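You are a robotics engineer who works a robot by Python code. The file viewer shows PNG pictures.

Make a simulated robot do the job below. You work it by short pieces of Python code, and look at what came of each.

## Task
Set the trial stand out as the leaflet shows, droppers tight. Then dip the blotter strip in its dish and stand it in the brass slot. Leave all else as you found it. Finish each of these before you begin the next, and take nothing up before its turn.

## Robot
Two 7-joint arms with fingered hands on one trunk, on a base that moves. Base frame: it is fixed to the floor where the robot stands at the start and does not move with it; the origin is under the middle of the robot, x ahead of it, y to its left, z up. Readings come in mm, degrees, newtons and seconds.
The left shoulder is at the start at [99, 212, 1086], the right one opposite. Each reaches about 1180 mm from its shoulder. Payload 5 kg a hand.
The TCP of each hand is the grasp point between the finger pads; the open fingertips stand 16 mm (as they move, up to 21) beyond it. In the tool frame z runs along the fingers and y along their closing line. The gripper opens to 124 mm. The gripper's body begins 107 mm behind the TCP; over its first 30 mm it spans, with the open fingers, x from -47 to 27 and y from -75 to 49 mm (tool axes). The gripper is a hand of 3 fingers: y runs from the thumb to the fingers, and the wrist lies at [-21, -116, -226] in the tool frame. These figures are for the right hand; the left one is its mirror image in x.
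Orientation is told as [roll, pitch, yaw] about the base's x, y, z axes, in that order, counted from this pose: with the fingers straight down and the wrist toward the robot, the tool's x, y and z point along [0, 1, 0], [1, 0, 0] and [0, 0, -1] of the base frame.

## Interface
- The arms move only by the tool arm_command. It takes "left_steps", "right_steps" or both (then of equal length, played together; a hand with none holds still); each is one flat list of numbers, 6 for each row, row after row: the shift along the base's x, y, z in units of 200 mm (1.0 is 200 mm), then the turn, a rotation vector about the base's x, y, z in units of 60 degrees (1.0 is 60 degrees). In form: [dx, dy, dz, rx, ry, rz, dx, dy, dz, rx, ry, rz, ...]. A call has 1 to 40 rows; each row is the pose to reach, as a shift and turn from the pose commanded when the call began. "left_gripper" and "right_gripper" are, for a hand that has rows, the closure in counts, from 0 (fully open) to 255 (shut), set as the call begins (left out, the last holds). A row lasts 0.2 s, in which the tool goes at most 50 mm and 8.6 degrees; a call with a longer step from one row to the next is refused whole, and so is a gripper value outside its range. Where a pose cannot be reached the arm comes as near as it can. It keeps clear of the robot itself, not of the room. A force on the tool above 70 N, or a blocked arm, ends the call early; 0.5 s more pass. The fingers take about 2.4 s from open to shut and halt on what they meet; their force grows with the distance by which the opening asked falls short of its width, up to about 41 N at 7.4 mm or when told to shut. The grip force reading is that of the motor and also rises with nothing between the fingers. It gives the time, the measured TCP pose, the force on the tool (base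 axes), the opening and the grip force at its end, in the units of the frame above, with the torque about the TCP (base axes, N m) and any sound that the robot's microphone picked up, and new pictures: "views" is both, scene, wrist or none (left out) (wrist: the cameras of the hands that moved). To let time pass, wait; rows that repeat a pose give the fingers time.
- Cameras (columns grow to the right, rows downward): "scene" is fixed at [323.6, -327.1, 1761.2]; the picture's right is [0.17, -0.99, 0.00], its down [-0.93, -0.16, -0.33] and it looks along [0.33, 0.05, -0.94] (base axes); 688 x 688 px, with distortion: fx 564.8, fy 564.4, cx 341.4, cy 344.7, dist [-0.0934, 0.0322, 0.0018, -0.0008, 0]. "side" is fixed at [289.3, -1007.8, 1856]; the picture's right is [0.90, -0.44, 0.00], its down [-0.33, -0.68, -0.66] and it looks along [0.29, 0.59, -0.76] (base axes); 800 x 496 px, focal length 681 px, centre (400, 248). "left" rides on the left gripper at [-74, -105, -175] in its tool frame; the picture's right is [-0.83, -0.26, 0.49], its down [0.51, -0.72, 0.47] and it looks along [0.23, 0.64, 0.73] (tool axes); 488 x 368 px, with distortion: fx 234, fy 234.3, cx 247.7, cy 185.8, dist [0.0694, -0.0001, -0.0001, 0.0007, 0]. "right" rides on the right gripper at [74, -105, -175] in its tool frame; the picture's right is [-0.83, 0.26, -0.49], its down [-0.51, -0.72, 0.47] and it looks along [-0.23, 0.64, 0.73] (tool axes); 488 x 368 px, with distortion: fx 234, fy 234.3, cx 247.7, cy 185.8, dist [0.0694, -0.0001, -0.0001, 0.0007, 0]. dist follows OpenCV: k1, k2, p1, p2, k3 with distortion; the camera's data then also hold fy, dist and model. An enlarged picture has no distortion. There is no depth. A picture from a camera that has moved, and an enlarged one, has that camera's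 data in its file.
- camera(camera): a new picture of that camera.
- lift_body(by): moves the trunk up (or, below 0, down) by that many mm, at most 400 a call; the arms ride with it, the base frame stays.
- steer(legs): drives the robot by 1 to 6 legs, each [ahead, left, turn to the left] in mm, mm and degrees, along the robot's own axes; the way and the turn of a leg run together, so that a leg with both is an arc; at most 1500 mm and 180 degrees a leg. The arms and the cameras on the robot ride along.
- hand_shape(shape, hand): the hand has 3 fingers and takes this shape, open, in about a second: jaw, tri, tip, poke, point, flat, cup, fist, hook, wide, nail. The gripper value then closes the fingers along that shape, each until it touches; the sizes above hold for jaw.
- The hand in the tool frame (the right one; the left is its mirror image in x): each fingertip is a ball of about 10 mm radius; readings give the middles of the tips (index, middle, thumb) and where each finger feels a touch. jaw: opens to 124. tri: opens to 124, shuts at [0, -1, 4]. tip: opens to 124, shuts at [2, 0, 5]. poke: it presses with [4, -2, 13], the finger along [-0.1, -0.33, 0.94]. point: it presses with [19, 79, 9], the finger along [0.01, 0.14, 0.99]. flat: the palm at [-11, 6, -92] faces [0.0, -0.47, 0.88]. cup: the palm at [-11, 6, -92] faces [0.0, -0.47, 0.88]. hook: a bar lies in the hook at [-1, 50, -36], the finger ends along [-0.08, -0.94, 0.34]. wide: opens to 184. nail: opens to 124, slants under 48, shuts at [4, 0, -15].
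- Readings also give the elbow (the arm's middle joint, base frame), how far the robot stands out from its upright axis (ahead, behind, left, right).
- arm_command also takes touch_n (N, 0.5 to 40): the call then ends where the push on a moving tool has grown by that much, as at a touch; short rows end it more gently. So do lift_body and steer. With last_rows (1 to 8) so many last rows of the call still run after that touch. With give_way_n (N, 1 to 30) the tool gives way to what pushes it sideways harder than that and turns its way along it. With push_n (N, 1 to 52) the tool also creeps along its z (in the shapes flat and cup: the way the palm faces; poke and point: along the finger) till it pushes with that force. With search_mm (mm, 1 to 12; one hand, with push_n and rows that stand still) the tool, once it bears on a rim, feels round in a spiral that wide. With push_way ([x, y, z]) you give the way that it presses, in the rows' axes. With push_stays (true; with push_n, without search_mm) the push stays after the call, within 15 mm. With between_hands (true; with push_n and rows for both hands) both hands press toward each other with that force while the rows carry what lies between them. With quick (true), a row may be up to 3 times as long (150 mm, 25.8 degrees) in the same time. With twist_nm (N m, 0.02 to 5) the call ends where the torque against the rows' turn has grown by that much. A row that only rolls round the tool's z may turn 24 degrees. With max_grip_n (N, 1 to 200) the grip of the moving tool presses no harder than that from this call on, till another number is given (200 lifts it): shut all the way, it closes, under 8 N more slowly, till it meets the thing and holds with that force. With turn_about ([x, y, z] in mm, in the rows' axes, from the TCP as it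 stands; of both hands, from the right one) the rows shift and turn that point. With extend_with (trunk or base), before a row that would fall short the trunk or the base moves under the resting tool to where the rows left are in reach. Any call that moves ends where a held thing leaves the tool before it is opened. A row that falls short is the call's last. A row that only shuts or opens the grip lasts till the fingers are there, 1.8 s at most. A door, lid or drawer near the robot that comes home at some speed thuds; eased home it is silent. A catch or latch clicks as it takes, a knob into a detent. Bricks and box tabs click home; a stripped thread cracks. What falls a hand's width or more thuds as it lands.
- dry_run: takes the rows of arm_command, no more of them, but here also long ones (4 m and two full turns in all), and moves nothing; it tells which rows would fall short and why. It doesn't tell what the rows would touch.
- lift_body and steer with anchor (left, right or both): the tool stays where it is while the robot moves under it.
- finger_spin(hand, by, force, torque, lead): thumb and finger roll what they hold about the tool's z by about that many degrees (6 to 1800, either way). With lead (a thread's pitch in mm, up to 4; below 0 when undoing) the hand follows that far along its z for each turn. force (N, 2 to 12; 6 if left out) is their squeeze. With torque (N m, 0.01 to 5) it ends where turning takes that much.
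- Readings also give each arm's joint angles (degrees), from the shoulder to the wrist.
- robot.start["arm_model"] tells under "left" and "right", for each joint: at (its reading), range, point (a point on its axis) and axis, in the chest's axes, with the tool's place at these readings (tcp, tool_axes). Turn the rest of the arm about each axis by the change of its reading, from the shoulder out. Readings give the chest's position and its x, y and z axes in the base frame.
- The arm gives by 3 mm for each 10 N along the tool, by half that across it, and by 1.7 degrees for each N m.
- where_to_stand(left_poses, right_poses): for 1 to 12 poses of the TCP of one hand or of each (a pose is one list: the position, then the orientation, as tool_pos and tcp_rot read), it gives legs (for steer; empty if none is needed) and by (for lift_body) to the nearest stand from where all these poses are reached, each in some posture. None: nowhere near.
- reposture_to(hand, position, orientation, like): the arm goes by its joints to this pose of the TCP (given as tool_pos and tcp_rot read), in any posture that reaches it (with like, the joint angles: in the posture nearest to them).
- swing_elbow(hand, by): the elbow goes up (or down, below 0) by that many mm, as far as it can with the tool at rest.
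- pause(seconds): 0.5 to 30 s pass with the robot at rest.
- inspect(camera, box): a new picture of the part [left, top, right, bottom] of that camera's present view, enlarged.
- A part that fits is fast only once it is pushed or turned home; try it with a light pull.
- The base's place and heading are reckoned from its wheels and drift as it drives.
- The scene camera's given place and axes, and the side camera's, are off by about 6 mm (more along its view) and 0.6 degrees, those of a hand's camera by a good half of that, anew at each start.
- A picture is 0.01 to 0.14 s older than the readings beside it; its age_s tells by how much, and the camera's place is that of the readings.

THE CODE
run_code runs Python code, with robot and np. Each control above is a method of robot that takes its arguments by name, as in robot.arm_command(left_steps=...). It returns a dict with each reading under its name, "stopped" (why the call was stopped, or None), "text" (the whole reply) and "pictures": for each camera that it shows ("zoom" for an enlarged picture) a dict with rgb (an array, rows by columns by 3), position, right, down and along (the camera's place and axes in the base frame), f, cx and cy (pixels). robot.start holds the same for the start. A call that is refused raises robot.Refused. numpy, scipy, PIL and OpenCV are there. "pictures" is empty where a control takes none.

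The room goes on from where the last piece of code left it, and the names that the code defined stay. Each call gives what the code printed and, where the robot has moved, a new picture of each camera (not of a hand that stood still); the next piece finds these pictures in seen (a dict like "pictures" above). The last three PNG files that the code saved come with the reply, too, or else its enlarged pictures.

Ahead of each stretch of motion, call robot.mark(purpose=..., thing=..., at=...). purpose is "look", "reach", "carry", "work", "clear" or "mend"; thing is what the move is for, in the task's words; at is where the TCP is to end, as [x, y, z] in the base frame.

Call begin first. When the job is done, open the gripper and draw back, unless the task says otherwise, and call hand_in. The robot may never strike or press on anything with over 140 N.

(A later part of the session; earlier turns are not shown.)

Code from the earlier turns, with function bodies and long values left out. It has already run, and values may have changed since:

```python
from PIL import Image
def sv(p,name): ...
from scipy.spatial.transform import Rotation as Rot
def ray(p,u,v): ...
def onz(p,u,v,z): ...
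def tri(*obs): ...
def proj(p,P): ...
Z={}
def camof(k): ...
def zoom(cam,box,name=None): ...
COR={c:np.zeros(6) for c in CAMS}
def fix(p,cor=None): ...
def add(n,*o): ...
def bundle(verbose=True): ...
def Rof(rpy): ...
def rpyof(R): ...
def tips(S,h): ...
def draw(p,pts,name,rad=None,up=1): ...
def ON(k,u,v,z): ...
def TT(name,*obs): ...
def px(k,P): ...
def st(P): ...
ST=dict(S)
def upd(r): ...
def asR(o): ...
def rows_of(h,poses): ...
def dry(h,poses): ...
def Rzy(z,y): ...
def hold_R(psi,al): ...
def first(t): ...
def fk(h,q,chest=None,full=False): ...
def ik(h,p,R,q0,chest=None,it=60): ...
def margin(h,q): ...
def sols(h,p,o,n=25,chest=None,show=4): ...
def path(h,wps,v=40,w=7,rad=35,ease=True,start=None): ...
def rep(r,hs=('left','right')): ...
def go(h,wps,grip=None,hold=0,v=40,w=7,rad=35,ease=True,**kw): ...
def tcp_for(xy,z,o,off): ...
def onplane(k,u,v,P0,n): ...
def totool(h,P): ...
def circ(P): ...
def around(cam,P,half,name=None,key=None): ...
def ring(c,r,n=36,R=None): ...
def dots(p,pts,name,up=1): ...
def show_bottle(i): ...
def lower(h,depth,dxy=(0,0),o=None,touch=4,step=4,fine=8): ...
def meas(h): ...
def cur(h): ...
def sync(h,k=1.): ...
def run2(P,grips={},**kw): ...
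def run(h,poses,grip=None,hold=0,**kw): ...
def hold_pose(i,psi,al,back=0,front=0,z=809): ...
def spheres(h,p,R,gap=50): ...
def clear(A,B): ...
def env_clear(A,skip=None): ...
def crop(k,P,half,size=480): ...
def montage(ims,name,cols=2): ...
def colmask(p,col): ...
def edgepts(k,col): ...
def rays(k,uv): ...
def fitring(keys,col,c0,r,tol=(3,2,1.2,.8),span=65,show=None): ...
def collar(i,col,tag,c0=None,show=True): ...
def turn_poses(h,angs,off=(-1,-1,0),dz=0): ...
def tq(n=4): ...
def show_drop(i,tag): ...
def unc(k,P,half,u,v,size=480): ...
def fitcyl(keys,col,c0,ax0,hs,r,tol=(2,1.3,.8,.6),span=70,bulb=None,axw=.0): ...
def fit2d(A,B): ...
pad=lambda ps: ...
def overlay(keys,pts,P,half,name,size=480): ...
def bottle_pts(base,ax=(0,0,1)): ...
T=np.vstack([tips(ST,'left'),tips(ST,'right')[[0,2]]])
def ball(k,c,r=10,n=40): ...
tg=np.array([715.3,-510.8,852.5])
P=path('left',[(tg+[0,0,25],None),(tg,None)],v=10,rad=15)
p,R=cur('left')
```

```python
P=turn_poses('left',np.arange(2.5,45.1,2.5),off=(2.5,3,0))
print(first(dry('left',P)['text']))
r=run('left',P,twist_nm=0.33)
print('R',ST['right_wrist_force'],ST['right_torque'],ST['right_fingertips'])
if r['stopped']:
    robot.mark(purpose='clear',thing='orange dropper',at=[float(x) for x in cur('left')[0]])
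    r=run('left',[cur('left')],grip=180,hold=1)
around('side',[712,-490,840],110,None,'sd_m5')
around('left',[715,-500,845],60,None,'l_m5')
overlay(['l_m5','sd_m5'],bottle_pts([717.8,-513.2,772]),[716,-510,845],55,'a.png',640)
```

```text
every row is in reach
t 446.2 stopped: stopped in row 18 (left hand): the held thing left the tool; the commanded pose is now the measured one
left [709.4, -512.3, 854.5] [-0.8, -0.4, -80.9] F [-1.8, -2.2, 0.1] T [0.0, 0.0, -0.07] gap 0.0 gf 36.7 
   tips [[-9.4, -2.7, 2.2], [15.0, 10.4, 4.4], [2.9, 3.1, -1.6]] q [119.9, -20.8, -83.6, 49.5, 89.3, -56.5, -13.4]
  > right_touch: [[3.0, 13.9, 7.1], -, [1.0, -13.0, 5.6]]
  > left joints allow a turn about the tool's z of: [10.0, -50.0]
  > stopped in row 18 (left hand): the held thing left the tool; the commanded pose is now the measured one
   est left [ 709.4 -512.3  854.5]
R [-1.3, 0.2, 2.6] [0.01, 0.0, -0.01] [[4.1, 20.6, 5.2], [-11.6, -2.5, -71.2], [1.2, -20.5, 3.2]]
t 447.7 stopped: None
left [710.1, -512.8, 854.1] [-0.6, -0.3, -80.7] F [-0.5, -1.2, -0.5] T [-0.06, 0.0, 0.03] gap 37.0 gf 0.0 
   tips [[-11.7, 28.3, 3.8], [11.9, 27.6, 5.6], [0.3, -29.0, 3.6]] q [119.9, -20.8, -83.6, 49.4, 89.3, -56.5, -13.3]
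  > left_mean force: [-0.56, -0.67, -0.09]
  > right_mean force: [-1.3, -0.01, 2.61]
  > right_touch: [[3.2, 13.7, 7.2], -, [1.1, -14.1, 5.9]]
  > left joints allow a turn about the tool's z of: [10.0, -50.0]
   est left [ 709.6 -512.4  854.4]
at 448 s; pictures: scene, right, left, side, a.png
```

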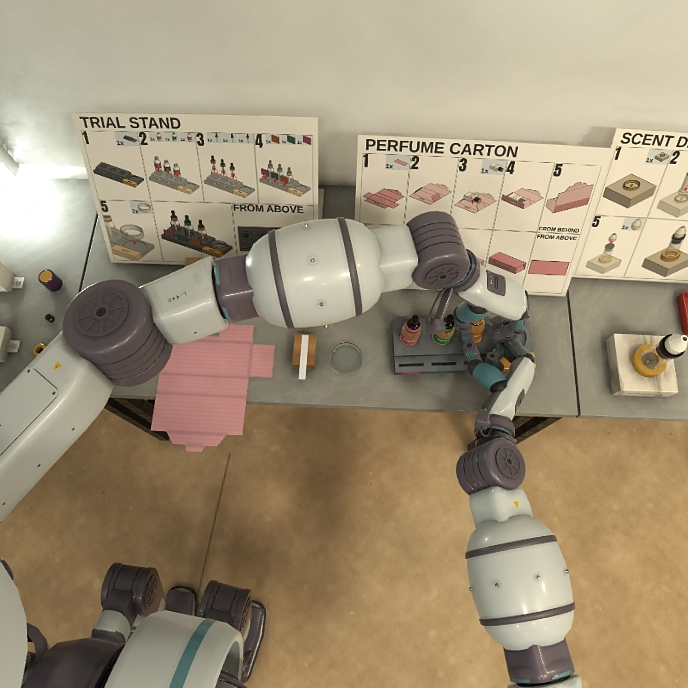

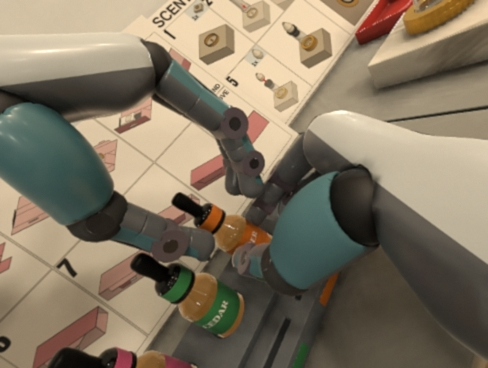

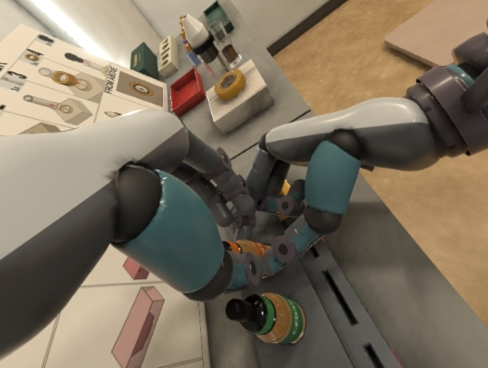

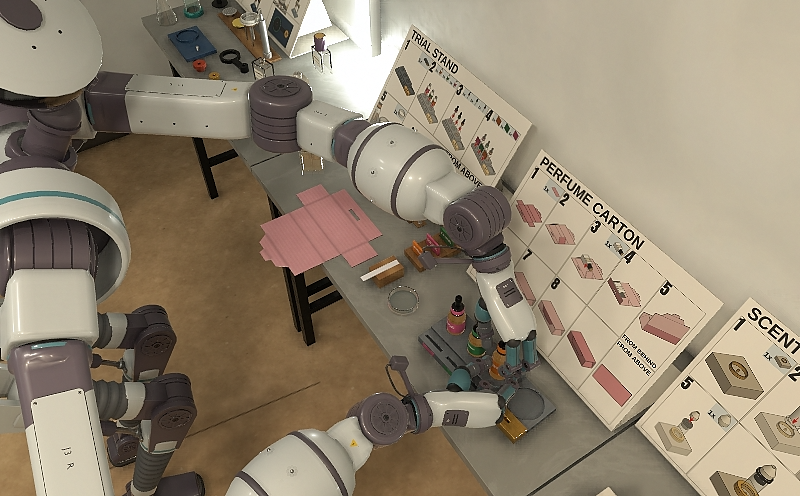

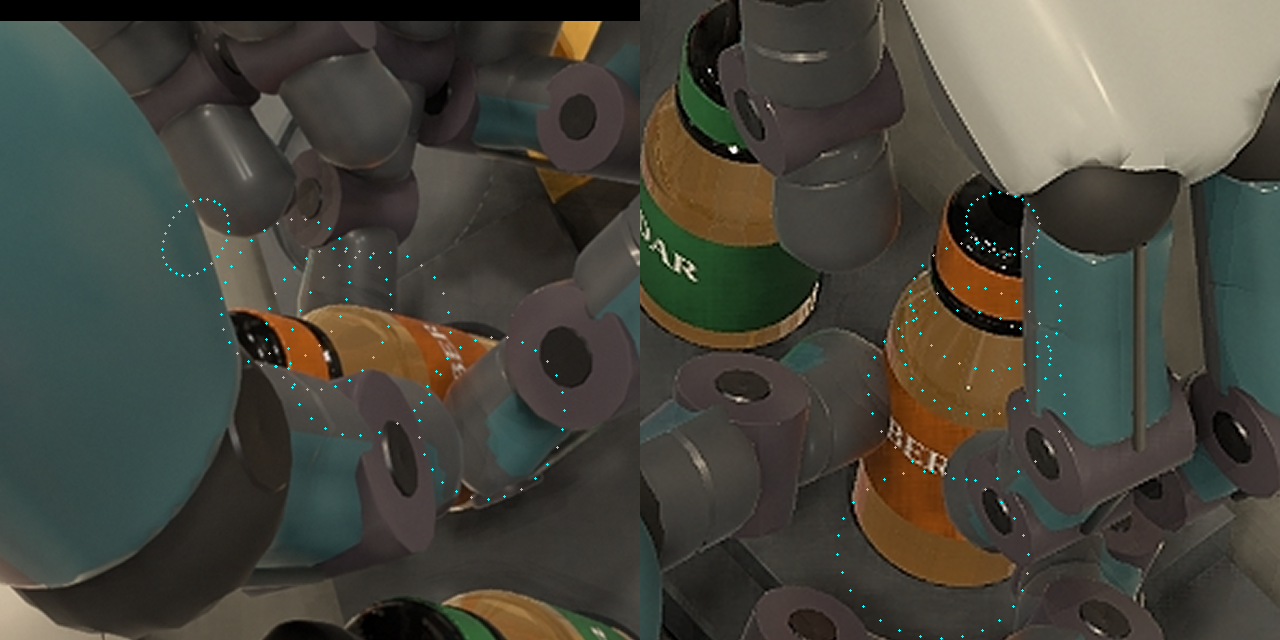

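```python
p,R=cur('left')
P=path('left',[(p+[-1,0,30],None),(p+[-4,2,66],None)],v=16)
print(len(P),first(dry('left',P)['text']))
robot.mark(purpose='mend',thing='amber bottle',at=[float(x) for x in P[-1][0]])
r=run2({'left':P,'right':[cur('right')]*len(P)},{'left':None,'right':176})
around('side',[712,-490,840],110,None,'sd_m6')
around('scene',[712,-480,830],110,None,'sc_m6')
overlay(['sc_m6','sd_m6'],bottle_pts([706.8,-453.7,772])+bottle_pts([717.8,-513.2,772]),[712,-484,828],80,'a.png',640)
```

```text
7 every row is in reach
t 454.4 stopped: None
left [709.2, -509.1, 919.6] [-0.6, -0.3, -80.7] F [0.1, -0.6, 0.8] T [-0.02, 0.0, -0.01] gap 37.0 gf 0.1 
   tips [[-11.7, 28.3, 3.8], [11.9, 27.6, 5.6], [0.3, -29.0, 3.6]] q [126.3, -20.1, -84.4, 50.6, 95.0, -58.1, -11.9]
right [713.3, -515.3, 810.5] [70.1, 0.4, -55.7] F [0.7, 0.2, -0.5] T [0.02, 0.0, 0.02] gap 40.0 gf 0.0 
   tips [[1.3, 28.9, 5.3], [-11.5, -4.4, -56.9], [-0.8, -30.9, 3.5]] q [7.6, 66.3, 13.3, 116.1, 2.0, -25.3, 144.2]
  > left joints allow a turn about the tool's z of: [10.0, -50.0]
  > right joints allow a turn about the tool's z of: [150.0, -360.0]
   est left [ 706.7 -510.   920.1]
   est right [ 713.1 -514.2  808.6]
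at 455 s; pictures: scene, right, left, side, a.png
```

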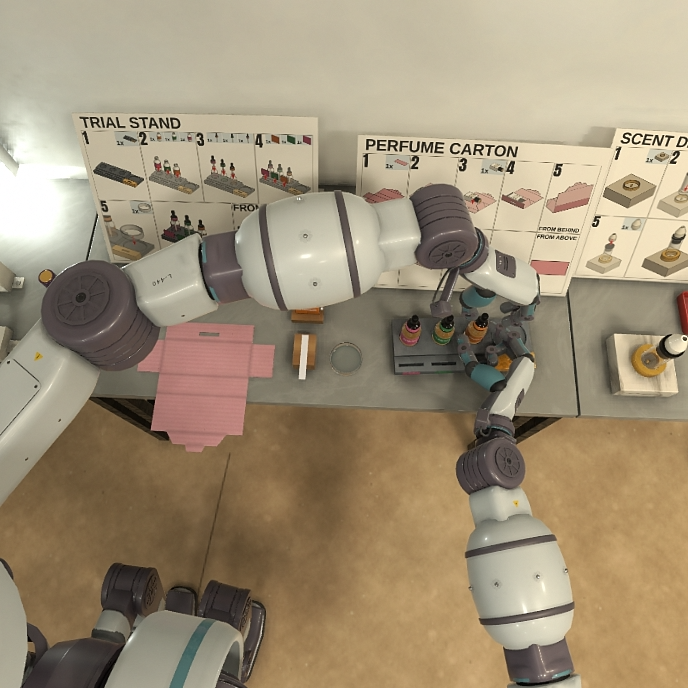

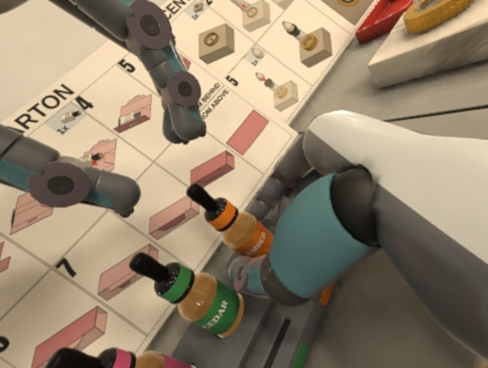

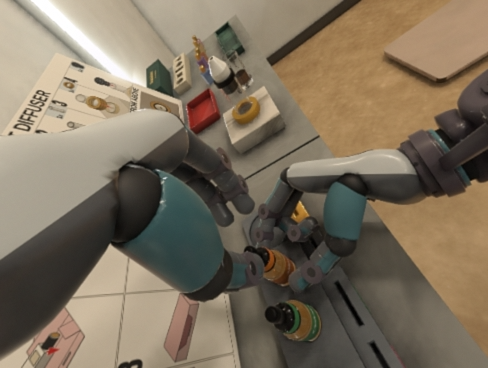

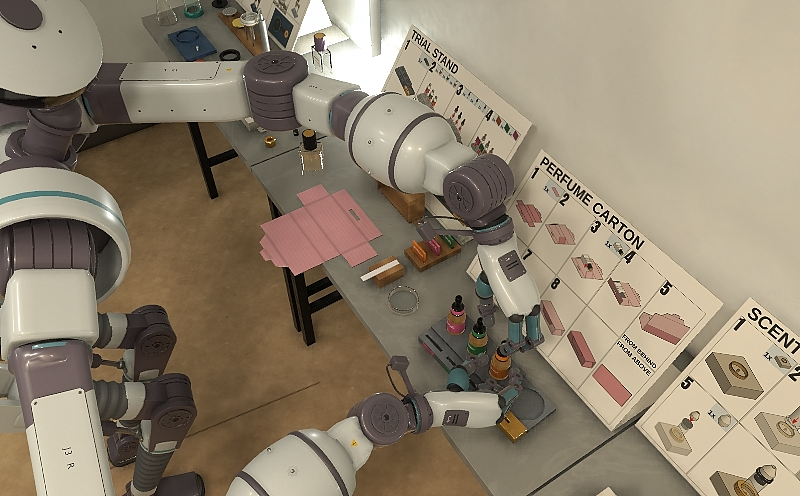

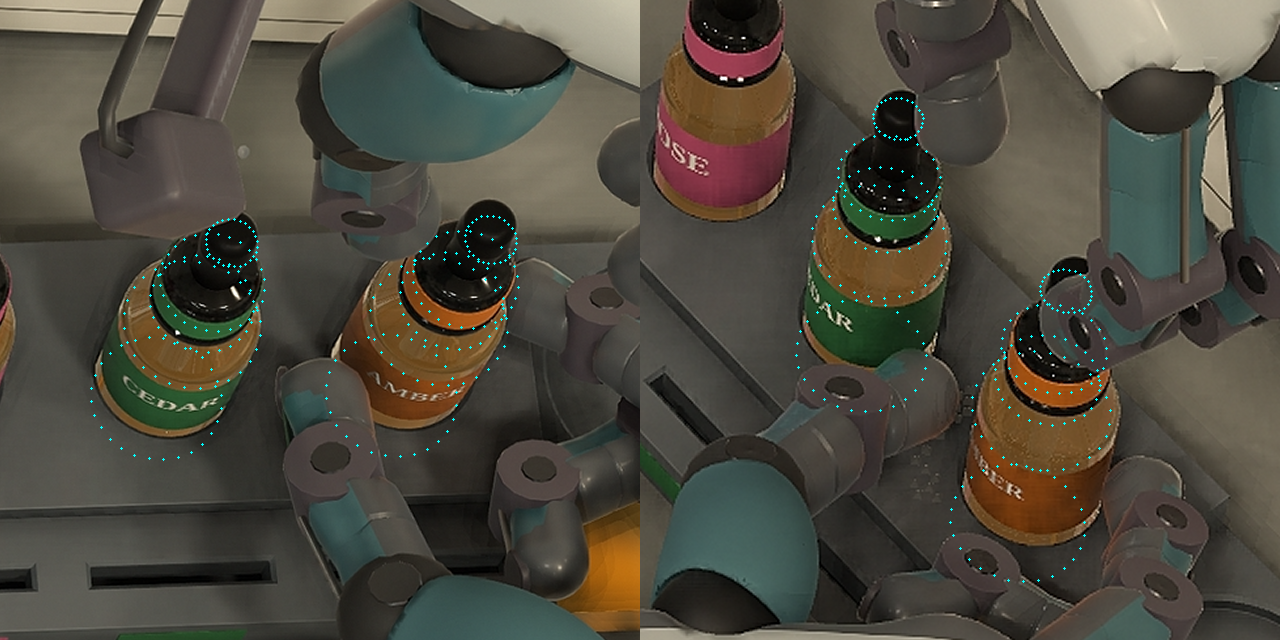

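```python
around('side',[760,-190,790],75,'b.png','sd_cards')
print([k for k in Z if not k.startswith('r_')])
im=crop('sc_dish',[760,-190,785],80,800);im.save('a.png')
print(Z['sc_dish']['rgb'].shape,Z['sc_dish']['f'],Z['sc_rack']['f'],Z['sd_cards']['f'])
Image.fromarray(Z['l_cards']['rgb']).resize((976,744),Image.LANCZOS).save('c.png')
```

```text
['sc_stand', 'sc_dish', 'sc_rack', 'sd_bot', 'l_bot', 'sd_dish', 'sd_stand', 'sd_bot2', 'sd_drop', 'l_drop', 'l_cards', 'sc_leaf', 'sc_rt', 'sc_lt', 'l_tips', 'sc_st1', 'sc_st2', 'sd_st1', 'sc_0', 'sd_0', 'sc_b1', 'l_b1', 'sc_l5', 'sd_f1', 'sc_p1', 'sd_p1', 'l_st1', 'l_d2', 'sd_tipopen', 'sc_bots', 'sd_bots', 'sd_d2', 'sd_dp1', 'l_dp1', 'sd_dp2', 'l_dp2', 'sd_h1', 'l_h1', 'sd_h1b', 'l_h1b', 'sd_neck', 'sd_h1c', 'l_h1c', 'sd_h1d', 'l_h1d', 'sd_h1e', 'l_h1e', 'sd_h1f', 'l_h1f', 'sd_h1g', 'l_h1g', 'sd_h1h', 'l_h1h', 'sd_h1i', 'l_h1i', 'l_c0', 'l_c1', 'sd_g', 'l_g', 'sc_h2', 'sd_dg1', 'l_dg1', 'sd_h2a', 'l_h2a', 'sd_h2b', 'l_h2b', 'sd_h2c', 'l_h2c', 'sd_h2d', 'l_h2d', 'sd_h2e', 'l_h2e', 'sd_h2f', 'l_h2f', 'sd_h2g', 'l_h2g', 'sd_h2h', 'l_h2h', 'sd_mis', 'l_mis', 'sc_mis', 'sd_mis2', 'l_mis2', 'sd_w', 'l_w', 'sd_h2i', 'l_h2i', 'sd_h2j', 'l_h2j', 'sd_h2k', 'l_h2k', 'sd_h2l', 'l_h2l', 'sc_m3', 'sd_m3', 'sd_h2m', 'l_h2m', 'sd_o', 'l_o', 'sc_h3', 'sc_r3', 'sd_r3', 'sd_do1', 'l_do1', 'sd_h3a', 'l_h3a', 'sd_h3b', 'l_h3b', 'sd_h3c', 'l_h3c', 'sd_h3d', 'l_h3d', 'sd_h3e', 'l_h3e', 'sd_h3f', 'l_h3f', 'sd_h3g', 'l_h3g', 'sd_h3h', 'l_h3h', 'sc_m1', 'sd_m1', 'l_m1', 'sc_m2', 'sd_m2', 'l_m2', 'sd_m3b', 'l_m3', 'sd_m3c', 'sd_m4', 'l_m4', 'sd_m5', 'l_m5', 'sd_m6', 'sc_m6', 'sd_cards']
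(688, 688, 3) 3367.9 2390.8 4693.9
at 459 s; pictures: b.png, a.png, c.png
```

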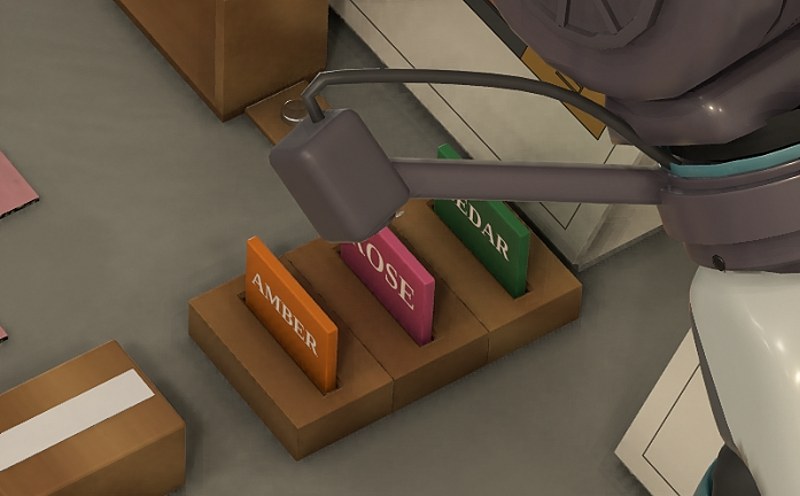

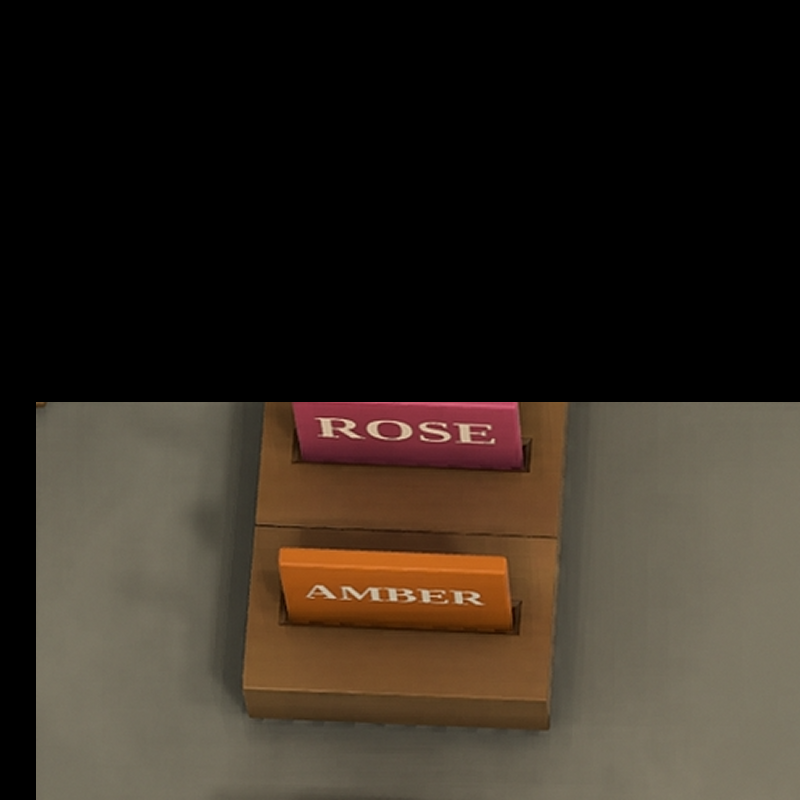

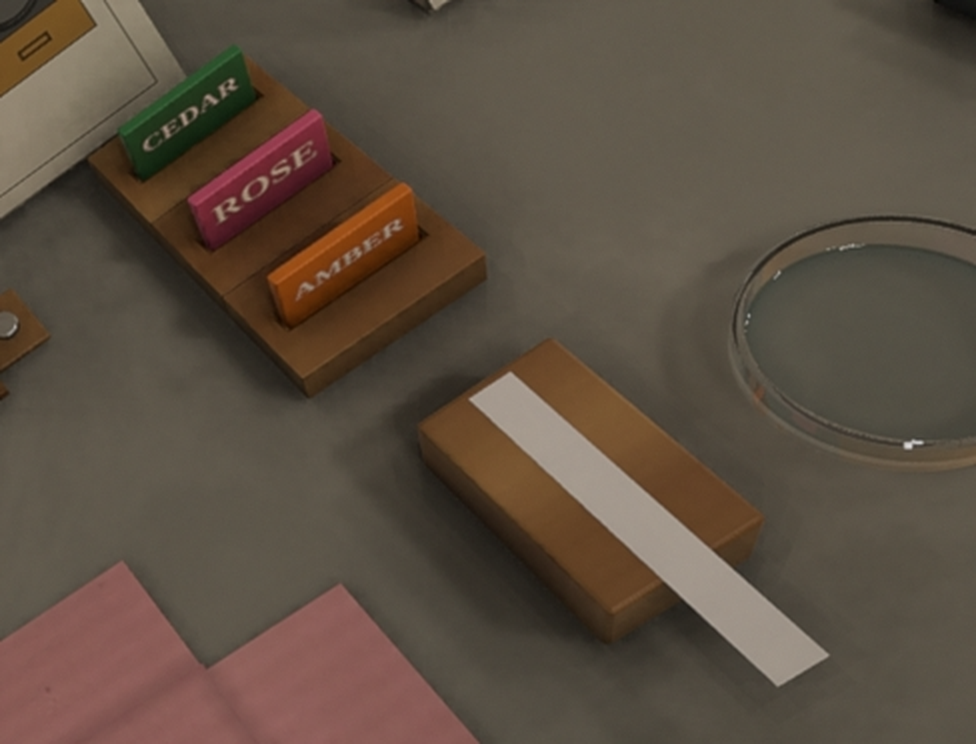

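```python
for k in Z:
    q=fix(Z[k]);H,W=Z[k]['rgb'].shape[:2]
    uv=np.array([proj(q,P) for P in ([718,-195,800],[800,-185,800])])
    d=(np.array([760,-190,800])-q['position'])@q['along']
    if d>0 and ((uv>0).all() and (uv[:,0]<W).all() and (uv[:,1]<H).all()): print(k,round(q['f']/d,2),uv.round().tolist())
Image.fromarray(Z['sc_rack']['rgb']).save('a.png');Image.fromarray(Z['sd_dish']['rgb']).save('b.png')
print(COR)
```

```text
sc_rack 2.24 [[541.0, 505.0], [554.0, 337.0]]
sd_dish 1.98 [[435.0, 196.0], [571.0, 130.0]]
l_cards 1.66 [[166.0, 122.0], [76.0, 39.0]]
l_tips 0.92 [[412.0, 99.0], [362.0, 53.0]]
sc_0 0.53 [[306.0, 307.0], [309.0, 267.0]]
sd_0 0.48 [[419.0, 247.0], [451.0, 231.0]]
sd_cards 3.31 [[287.0, 285.0], [512.0, 175.0]]
{'scene': array([ 3.6,  2.8, -9.6,  0.1, -0.1, -0.2]), 'side': array([-4. , -0.5, -4.6,  0. , -0.1, -0.2]), 'left': array([4.9, 1.9, 3.2, 0.4, 0.2, 0.3]), 'right': array([ 0.8,  0.1,  2.8, -0.1,  0.2,  0.2])}
at 459 s; pictures: a.png, b.png
```

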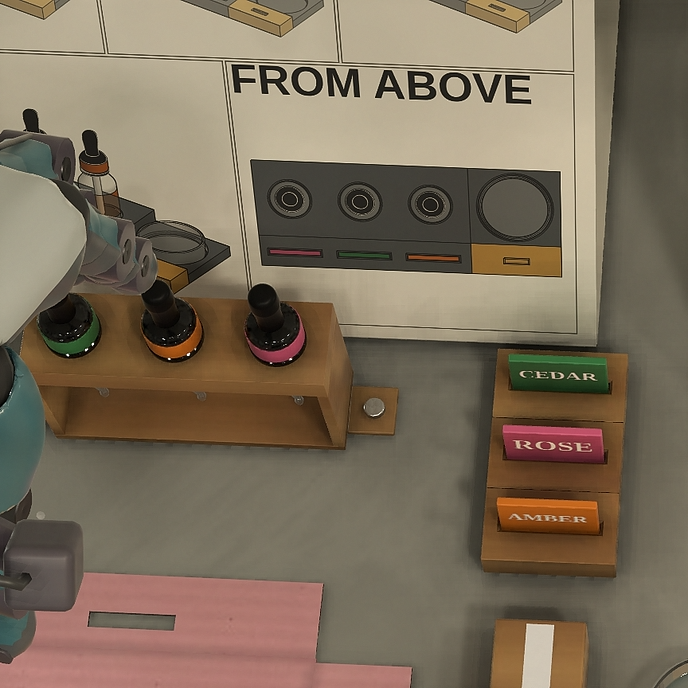

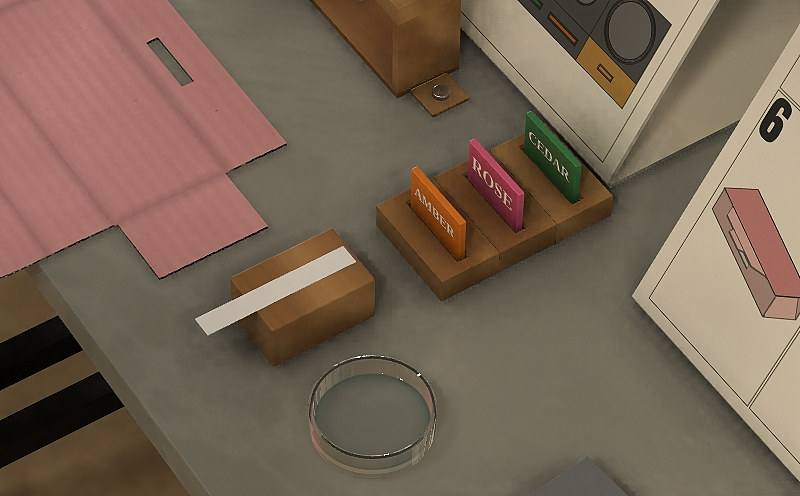

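```python
def sub(k,box,up,name=None):
    im=Image.fromarray(Z[k]['rgb']).crop(box);im=im.resize((im.width*up,im.height*up),Image.LANCZOS)
    if name: im.save(name)
    return im
def unsub(box,up,u,v): return (box[0]+(u+.5)/up-.5,box[1]+(v+.5)/up-.5)
B1=(470,335,650,585);sub('sc_rack',B1,4,'a.png')
B2=(370,95,620,305);sub('sd_dish',B2,4,'b.png')
B3=(35,10,255,205);sub('l_cards',B3,4,'c.png')
```

```text
at 459 s; pictures: a.png, b.png, c.png
```

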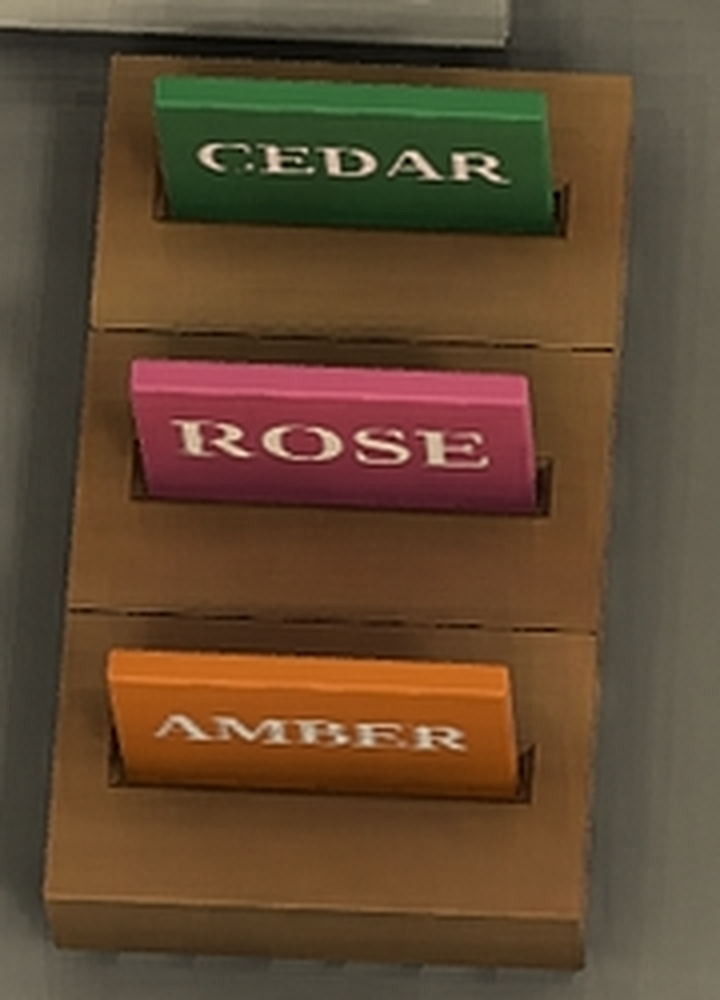

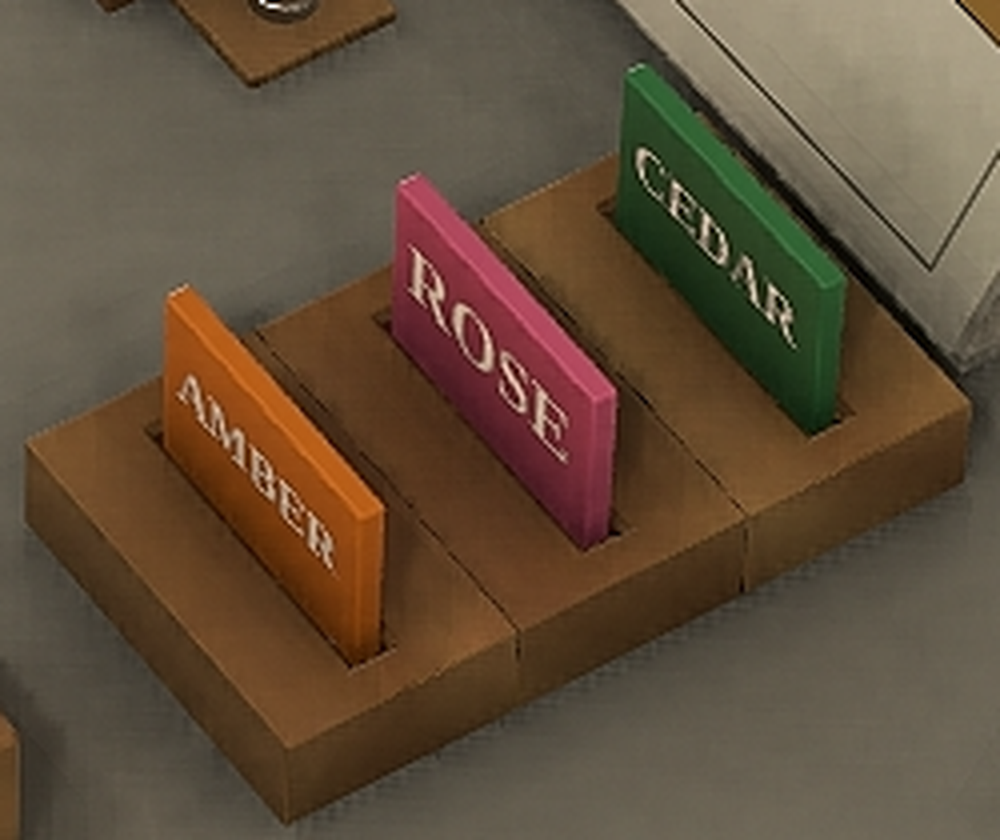

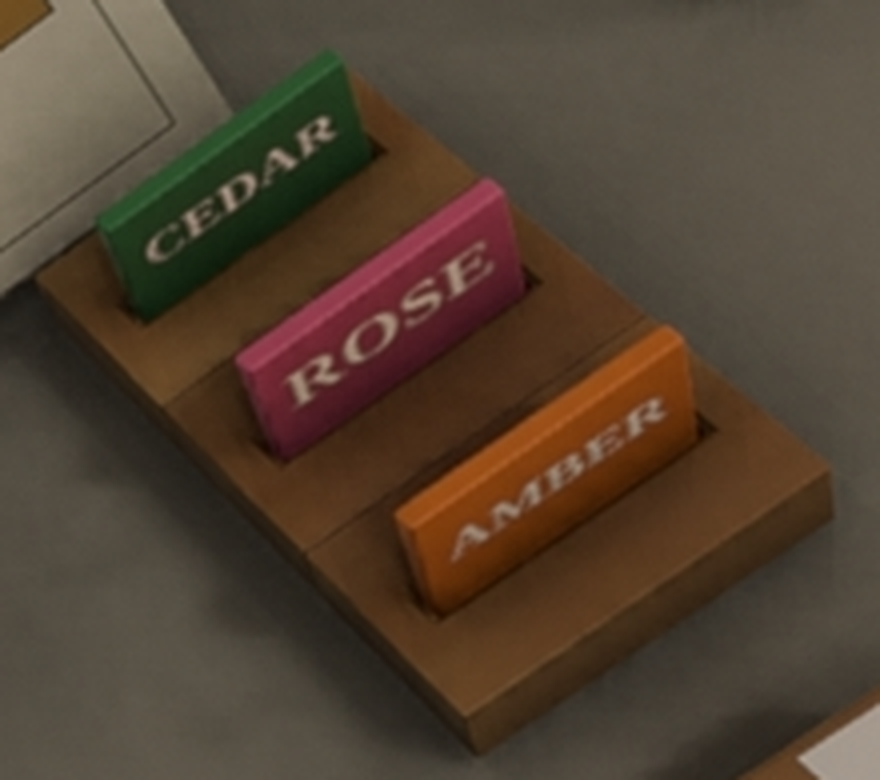

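```python
def T3(n,a,b,c=None):
    ob=[('sc_rack',*unsub(B1,4,*a)),('sd_dish',*unsub(B2,4,*b))]
    if c: ob.append(('l_cards',*unsub(B3,4,*c)))
    return TT(n,*ob)
CC={}
CC['cedar']=[T3('c FL',(155,107),(625,73),(108,230)),T3('c FR',(545,121),(826,290),(344,66)),T3('c BR',(545,92),(846,277),(331,50)),T3('c BL',(156,77),(643,63),(97,214))]
CC['rose']=[T3('r FL',(131,392),(397,184),(248,372)),T3('r FR',(527,406),(595,404),(503,194)),T3('r BR',(528,376),(616,392),(488,177)),T3('r BL',(132,360),(418,174),(235,355))]
CC['amber']=[T3('a FL',(107,681),(166,296),(408,531)),T3('a FR',(507,696),(361,521),(684,344)),T3('a BR',(508,665),(384,509),(667,326)),T3('a BL',(109,649),(188,285),(394,512))]
hFL=T3('hold FL top',(44,894),(26,443),(471,713));hFR=T3('hold FR top',(583,917),(288,748),(830,469));hBR=T3('hold BR top',(633,77),(970,408))
T3('hold FR bot',(582,969),(287,825),(833,517))
T3('slot a FR',(530,803),(350,670),(718,430));T3('slot a FL',(109,785),(143,432))
for n,c in CC.items():
    c=np.array(c);d=(c[0]+c[3])/2-(c[1]+c[2])/2
    print(n,c.mean(0),'w',np.linalg.norm(d).round(1),'yaw',np.degrees(np.arctan2(-d[0],d[1])).round(1),'t',np.linalg.norm((c[2]+c[3]-c[0]-c[1])/2).round(1))
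print(ON('sd_dish',*unsub(B2,4,957,372),761.5),ON('sc_rack',*unsub(B1,4,508,45),761.5))
```

```text
c FL [ 783.3 -167.5  803.7] [0.4 0.2 0.7]
c FR [ 789.2 -210.5  802.4] [0.3 0.1 0.2]
c BR [ 792.2 -210.2  803.4] [0.1 0.2 0.2]
c BL [ 786.3 -167.4  804.6] [0.3 0.7 0.8]
r FL [ 748.8 -171.5  803. ] [0.5 0.2 0.6]
r FR [ 754.2 -215.   802.8] [0.3 0.2 0.4]
r BR [ 757.4 -214.7  803.6] [0.1 0.4 0.4]
r BL [ 752.1 -171.2  803.4] [0.2 0.5 0.7]
a FL [ 714.1 -175.6  802.5] [0.3 0.1 0.4]
a FR [ 719.4 -219.2  802.5] [0.2 0.2 0.1]
a BR [ 722.8 -218.9  803. ] [0.2 0.3 0.1]
a BL [ 717.4 -175.4  803.1] [0.1 0.3 0.3]
hold FL top [ 697.3 -170.5  777.9] [0.5 0.4 0.4]
hold FR top [ 705.  -229.3  777.1] [0.4 0.3 0.3]
hold BR top [ 808.5 -216.7  777. ] [0.2 0.2]
hold FR bot [ 705.1 -229.2  761.8] [0.2 0.1 0.3]
slot a FR [ 717.7 -221.5  777.5] [0.1 0.4 0.5]
slot a FL [ 712.  -174.3  776.3] [0.2 0.2]
cedar [ 787.8 -188.9  803.6] w 43.3 yaw 7.8 t 3.1
rose [ 753.1 -193.1  803.2] w 43.8 yaw 7.1 t 3.3
amber [ 718.4 -197.3  802.8] w 43.9 yaw 7.0 t 3.4
[ 817.2 -199.3  761.5] [ 818.1 -199.7  761.5]
at 459 s; pictures: none, as the robot has not moved
```

```python
CARD={'cedar':np.array([787.8,-188.9,803.2]),'rose':np.array([753.1,-193.1,803.2]),'amber':np.array([718.4,-197.3,803.0])}
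pre=np.r_[CARD['cedar'][:2],826]
PL=path('left',[([722,-400,925],[0,0,-81]),([786,-195,885],None),(pre,None)],v=42,rad=[60,40,10])
p,R=cur('right')
PR=path('right',[(p-R[:,2]*62,None),([590,-605,868],None)],v=22,rad=25)
print(len(PL),len(PR),first(dry('left',PL)['text']),first(dry('right',PR)['text']))
# later poses
def uv(u,v,z,yaw=11.5,o=(708.3,-453.6)):
    a=np.radians(yaw);return np.array([o[0]+v*np.cos(a)+u*np.sin(a),o[1]+v*np.sin(a)-u*np.cos(a),z])
def lean(yaw,phi,pit=0):
    # phi>0: hand leans to the left; pit>0: wrist toward the robot
    return Rot.from_euler('z',yaw,degrees=True).as_matrix()@Rot.from_euler('y',-pit,degrees=True).as_matrix()@Rot.from_euler('x',-phi,degrees=True).as_matrix()@Rof([0,0,0])
print(lean(0,40).round(2),lean(0,0,10).round(2))
T=PL+path('left',[(np.r_[pre[:2],799],None),(np.r_[pre[:2],850],None),(uv(0,-75,850),[0,0,-76.5]),(uv(0,-51.7,805),None)],v=150,w=30,ease=False,start=PL[-1])
print(len(T),first(dry('left',T)['text']))
```

```text
11 10 every row is in reach every row is in reach
[[ 0.   1.   0. ]
 [ 0.8  0.  -0.6]
 [-0.6  0.  -0.8]] [[ 0.   1.   0.2]
 [ 1.   0.   0. ]
 [ 0.   0.2 -1. ]]
14 every row is in reach
at 464 s; pictures: scene, side
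```

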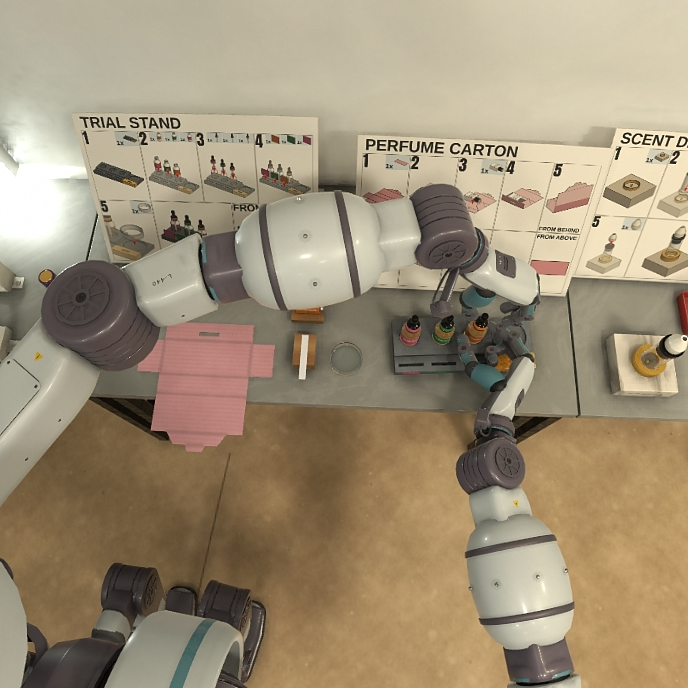

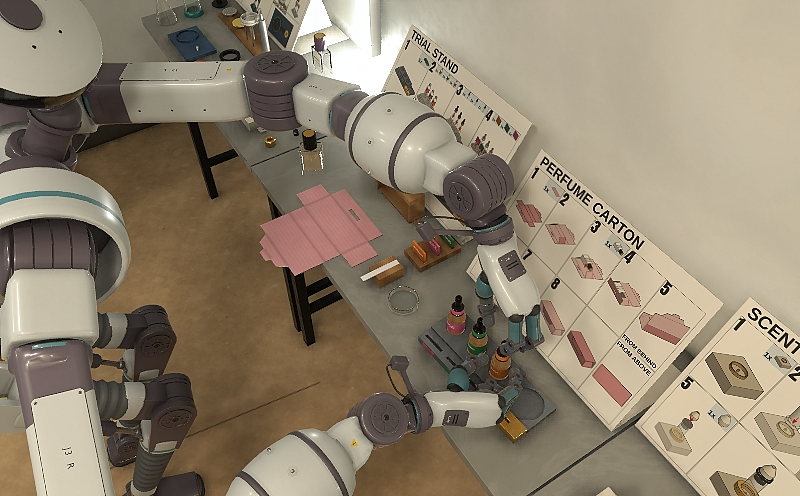

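```python
robot.mark(purpose='reach',thing='CEDAR card',at=[float(x) for x in pre])
r=upd(robot.hand_shape(shape='tip',hand='left'))
r=run2({'left':PL,'right':PR},{'left':135,'right':170})
zoom('scene',[385,270,545,430],'a.png');
around('scene',[680,-490,785],150,'a.png','sc_s4')
around('side',[680,-490,785],170,'b.png','sd_s4')
around('side',[788,-189,805],60,None,'sd_c1');around('scene',[788,-189,805],60,None,'sc_c1');around('left',[788,-189,805],55,None,'l_c1')
def card_pts(c,yaw,h=26,R=None,w=44,t=3.3):
    R=Rot.from_euler('z',yaw,degrees=True).as_matrix() if R is None else R;out=[]
    for sx in (-1,1):
        for y in np.linspace(-w/2,w/2,12): out.append([sx*t/2,y,0])
        for sy in (-1,1):
            for z in np.linspace(0,h,7): out.append([sx*t/2,sy*w/2,-z])
    return list(np.array(c)+np.array(out)@R.T)
def show(keys,pts,P,half,name,hs=(),size=500):
    ims=[]
    for k in keys:
        pp=list(pts)
        for h in hs:
            T=tips(ST,h)
            for c in (T[[0,2]] if ST[h+'_shape'] in('tip','nail') else T): pp+=ball(k,c,10,30)
        overlay([k],pp,P,half,'tmp_.png',size);ims.append(Image.open('tmp_.png').copy())
    import os;os.remove('tmp_.png')
    montage(ims,name,cols=min(3,len(ims)))
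show(['sc_c1','sd_c1','l_c1'],card_pts(CARD['cedar'],7),[788,-189,808],52,'c.png',['left'])
print(tips(ST,'left'))
```

```text
t 467.6 stopped: None
left [788.3, -188.1, 825.8] [-0.3, 0.1, -80.6] F [0.3, 0.0, 0.3] T [0.02, 0.02, -0.01] gap 57.4 gf 0.0 
   tips [[-0.7, 38.0, 5.2], [13.7, -4.9, -57.2], [0.0, -40.0, 3.6]] q [118.2, 15.8, -85.1, 79.9, 95.1, -56.6, -20.6]
right [589.8, -605.7, 869.5] [70.0, 0.4, -55.7] F [-0.2, -0.4, -0.2] T [0.02, -0.04, -0.01] gap 41.9 gf 0.0 
   tips [[1.2, 30.5, 4.7], [-11.5, -4.4, -56.9], [0.2, -31.9, 3.9]] q [-34.0, 60.8, 55.0, 120.6, 17.9, -12.1, 135.1]
  > left joints allow a turn about the tool's z of: [130.0, -200.0]
  > right joints allow a turn about the tool's z of: [170.0, -360.0]
   est left [ 787.9 -188.7  825.9]
   est right [ 589.9 -605.2  868.5]
[[ 793.8 -225.7  820.5]
 [ 801.3 -181.1  882.9]
 [ 781.7 -148.6  822.3]]
at 471 s; pictures: scene, right, left, side, a.png, b.png, c.png
```

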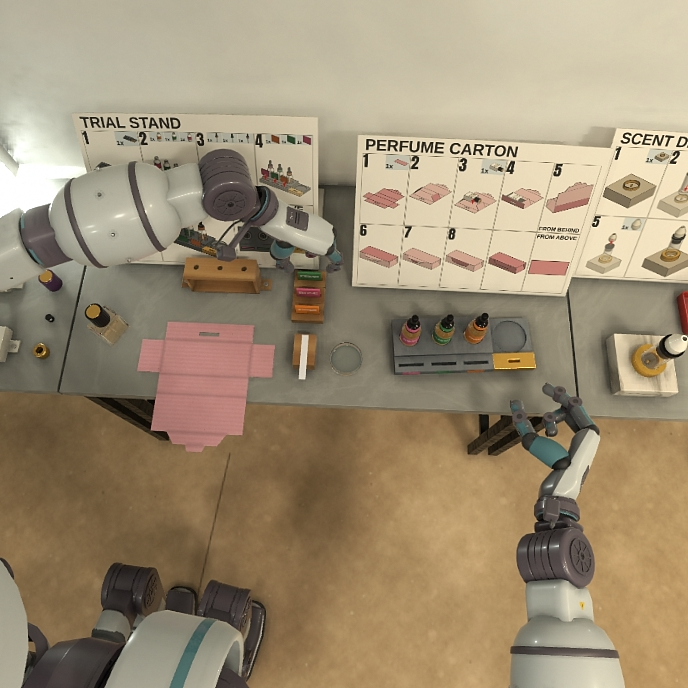

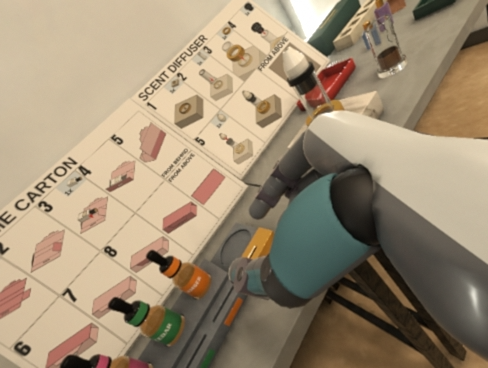

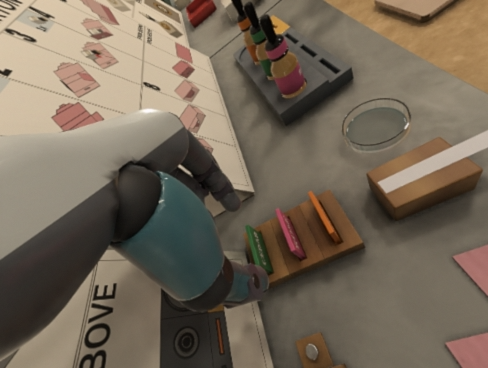

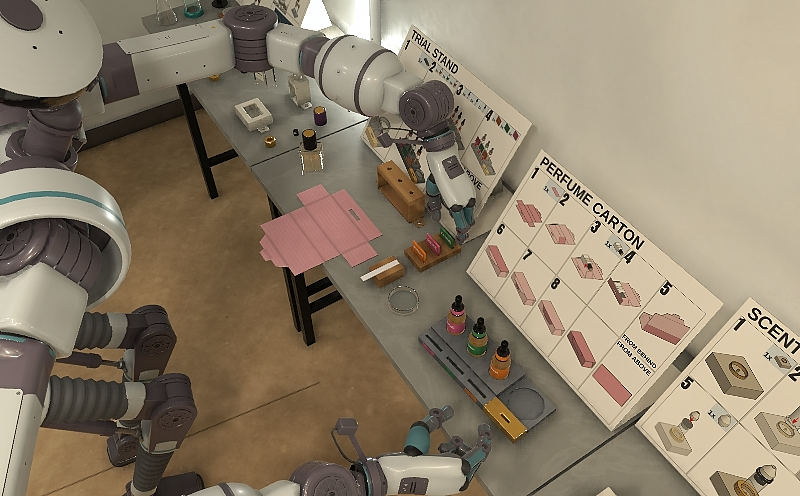

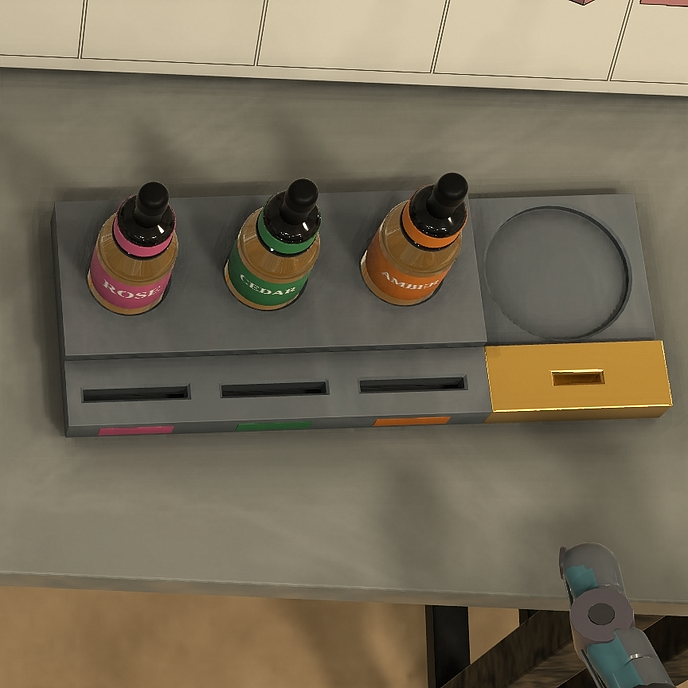

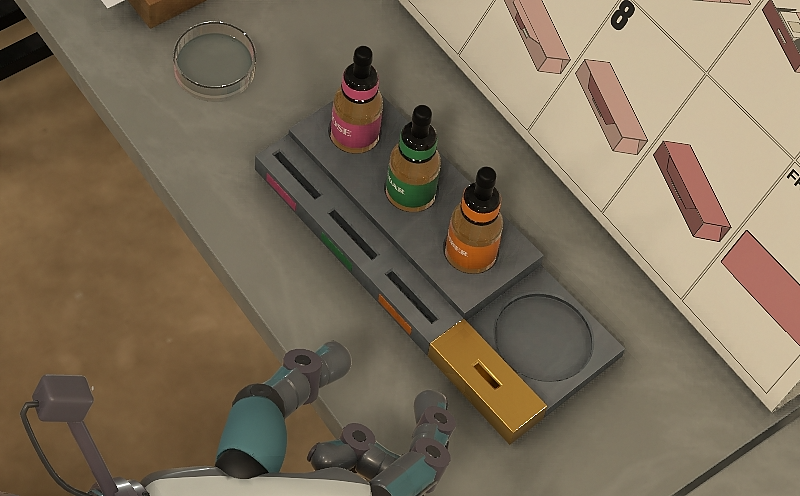

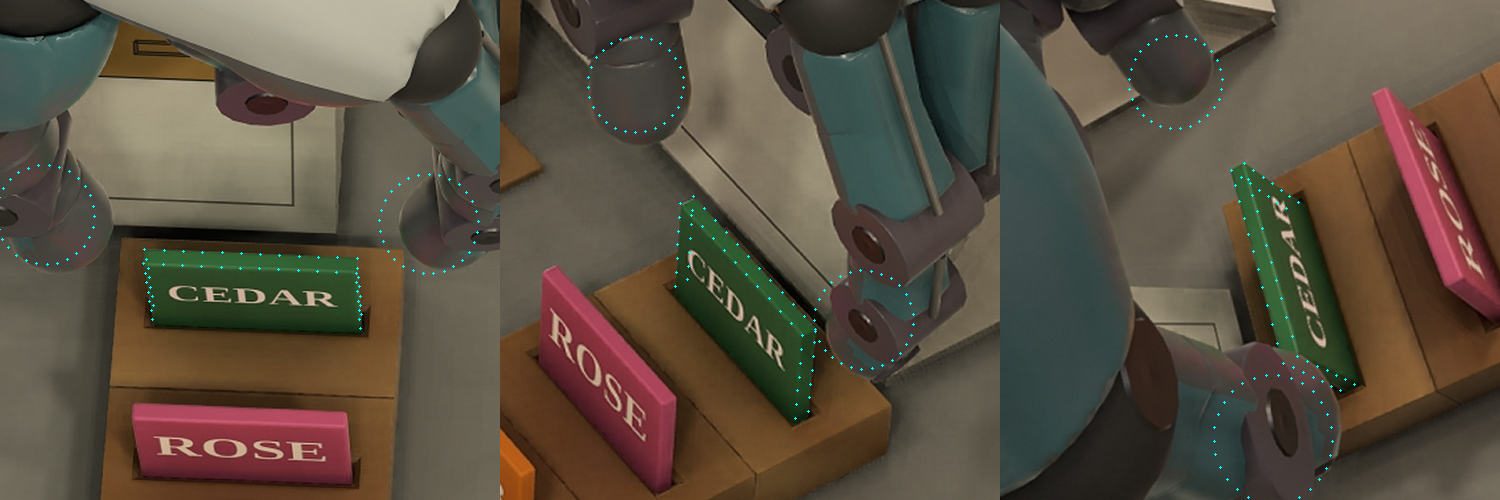

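```python
around('scene',uv(0,-51.7,782.5),100,'a.png','sc_s5')
around('side',uv(0,-51.7,782.5),100,'b.png','sd_s5')
around('scene',uv(132,-18,780),62,None,'sc_s6')
around('side',uv(132,-18,780),75,None,'sd_s6')
im=Image.new('RGB',(688+800,688));im.paste(Image.fromarray(Z['sc_s6']['rgb']),(0,0));im.paste(Image.fromarray(Z['sd_s6']['rgb']),(688,0));im.save('c.png')
```

```text
at 477 s; pictures: a.png, b.png, c.png
```

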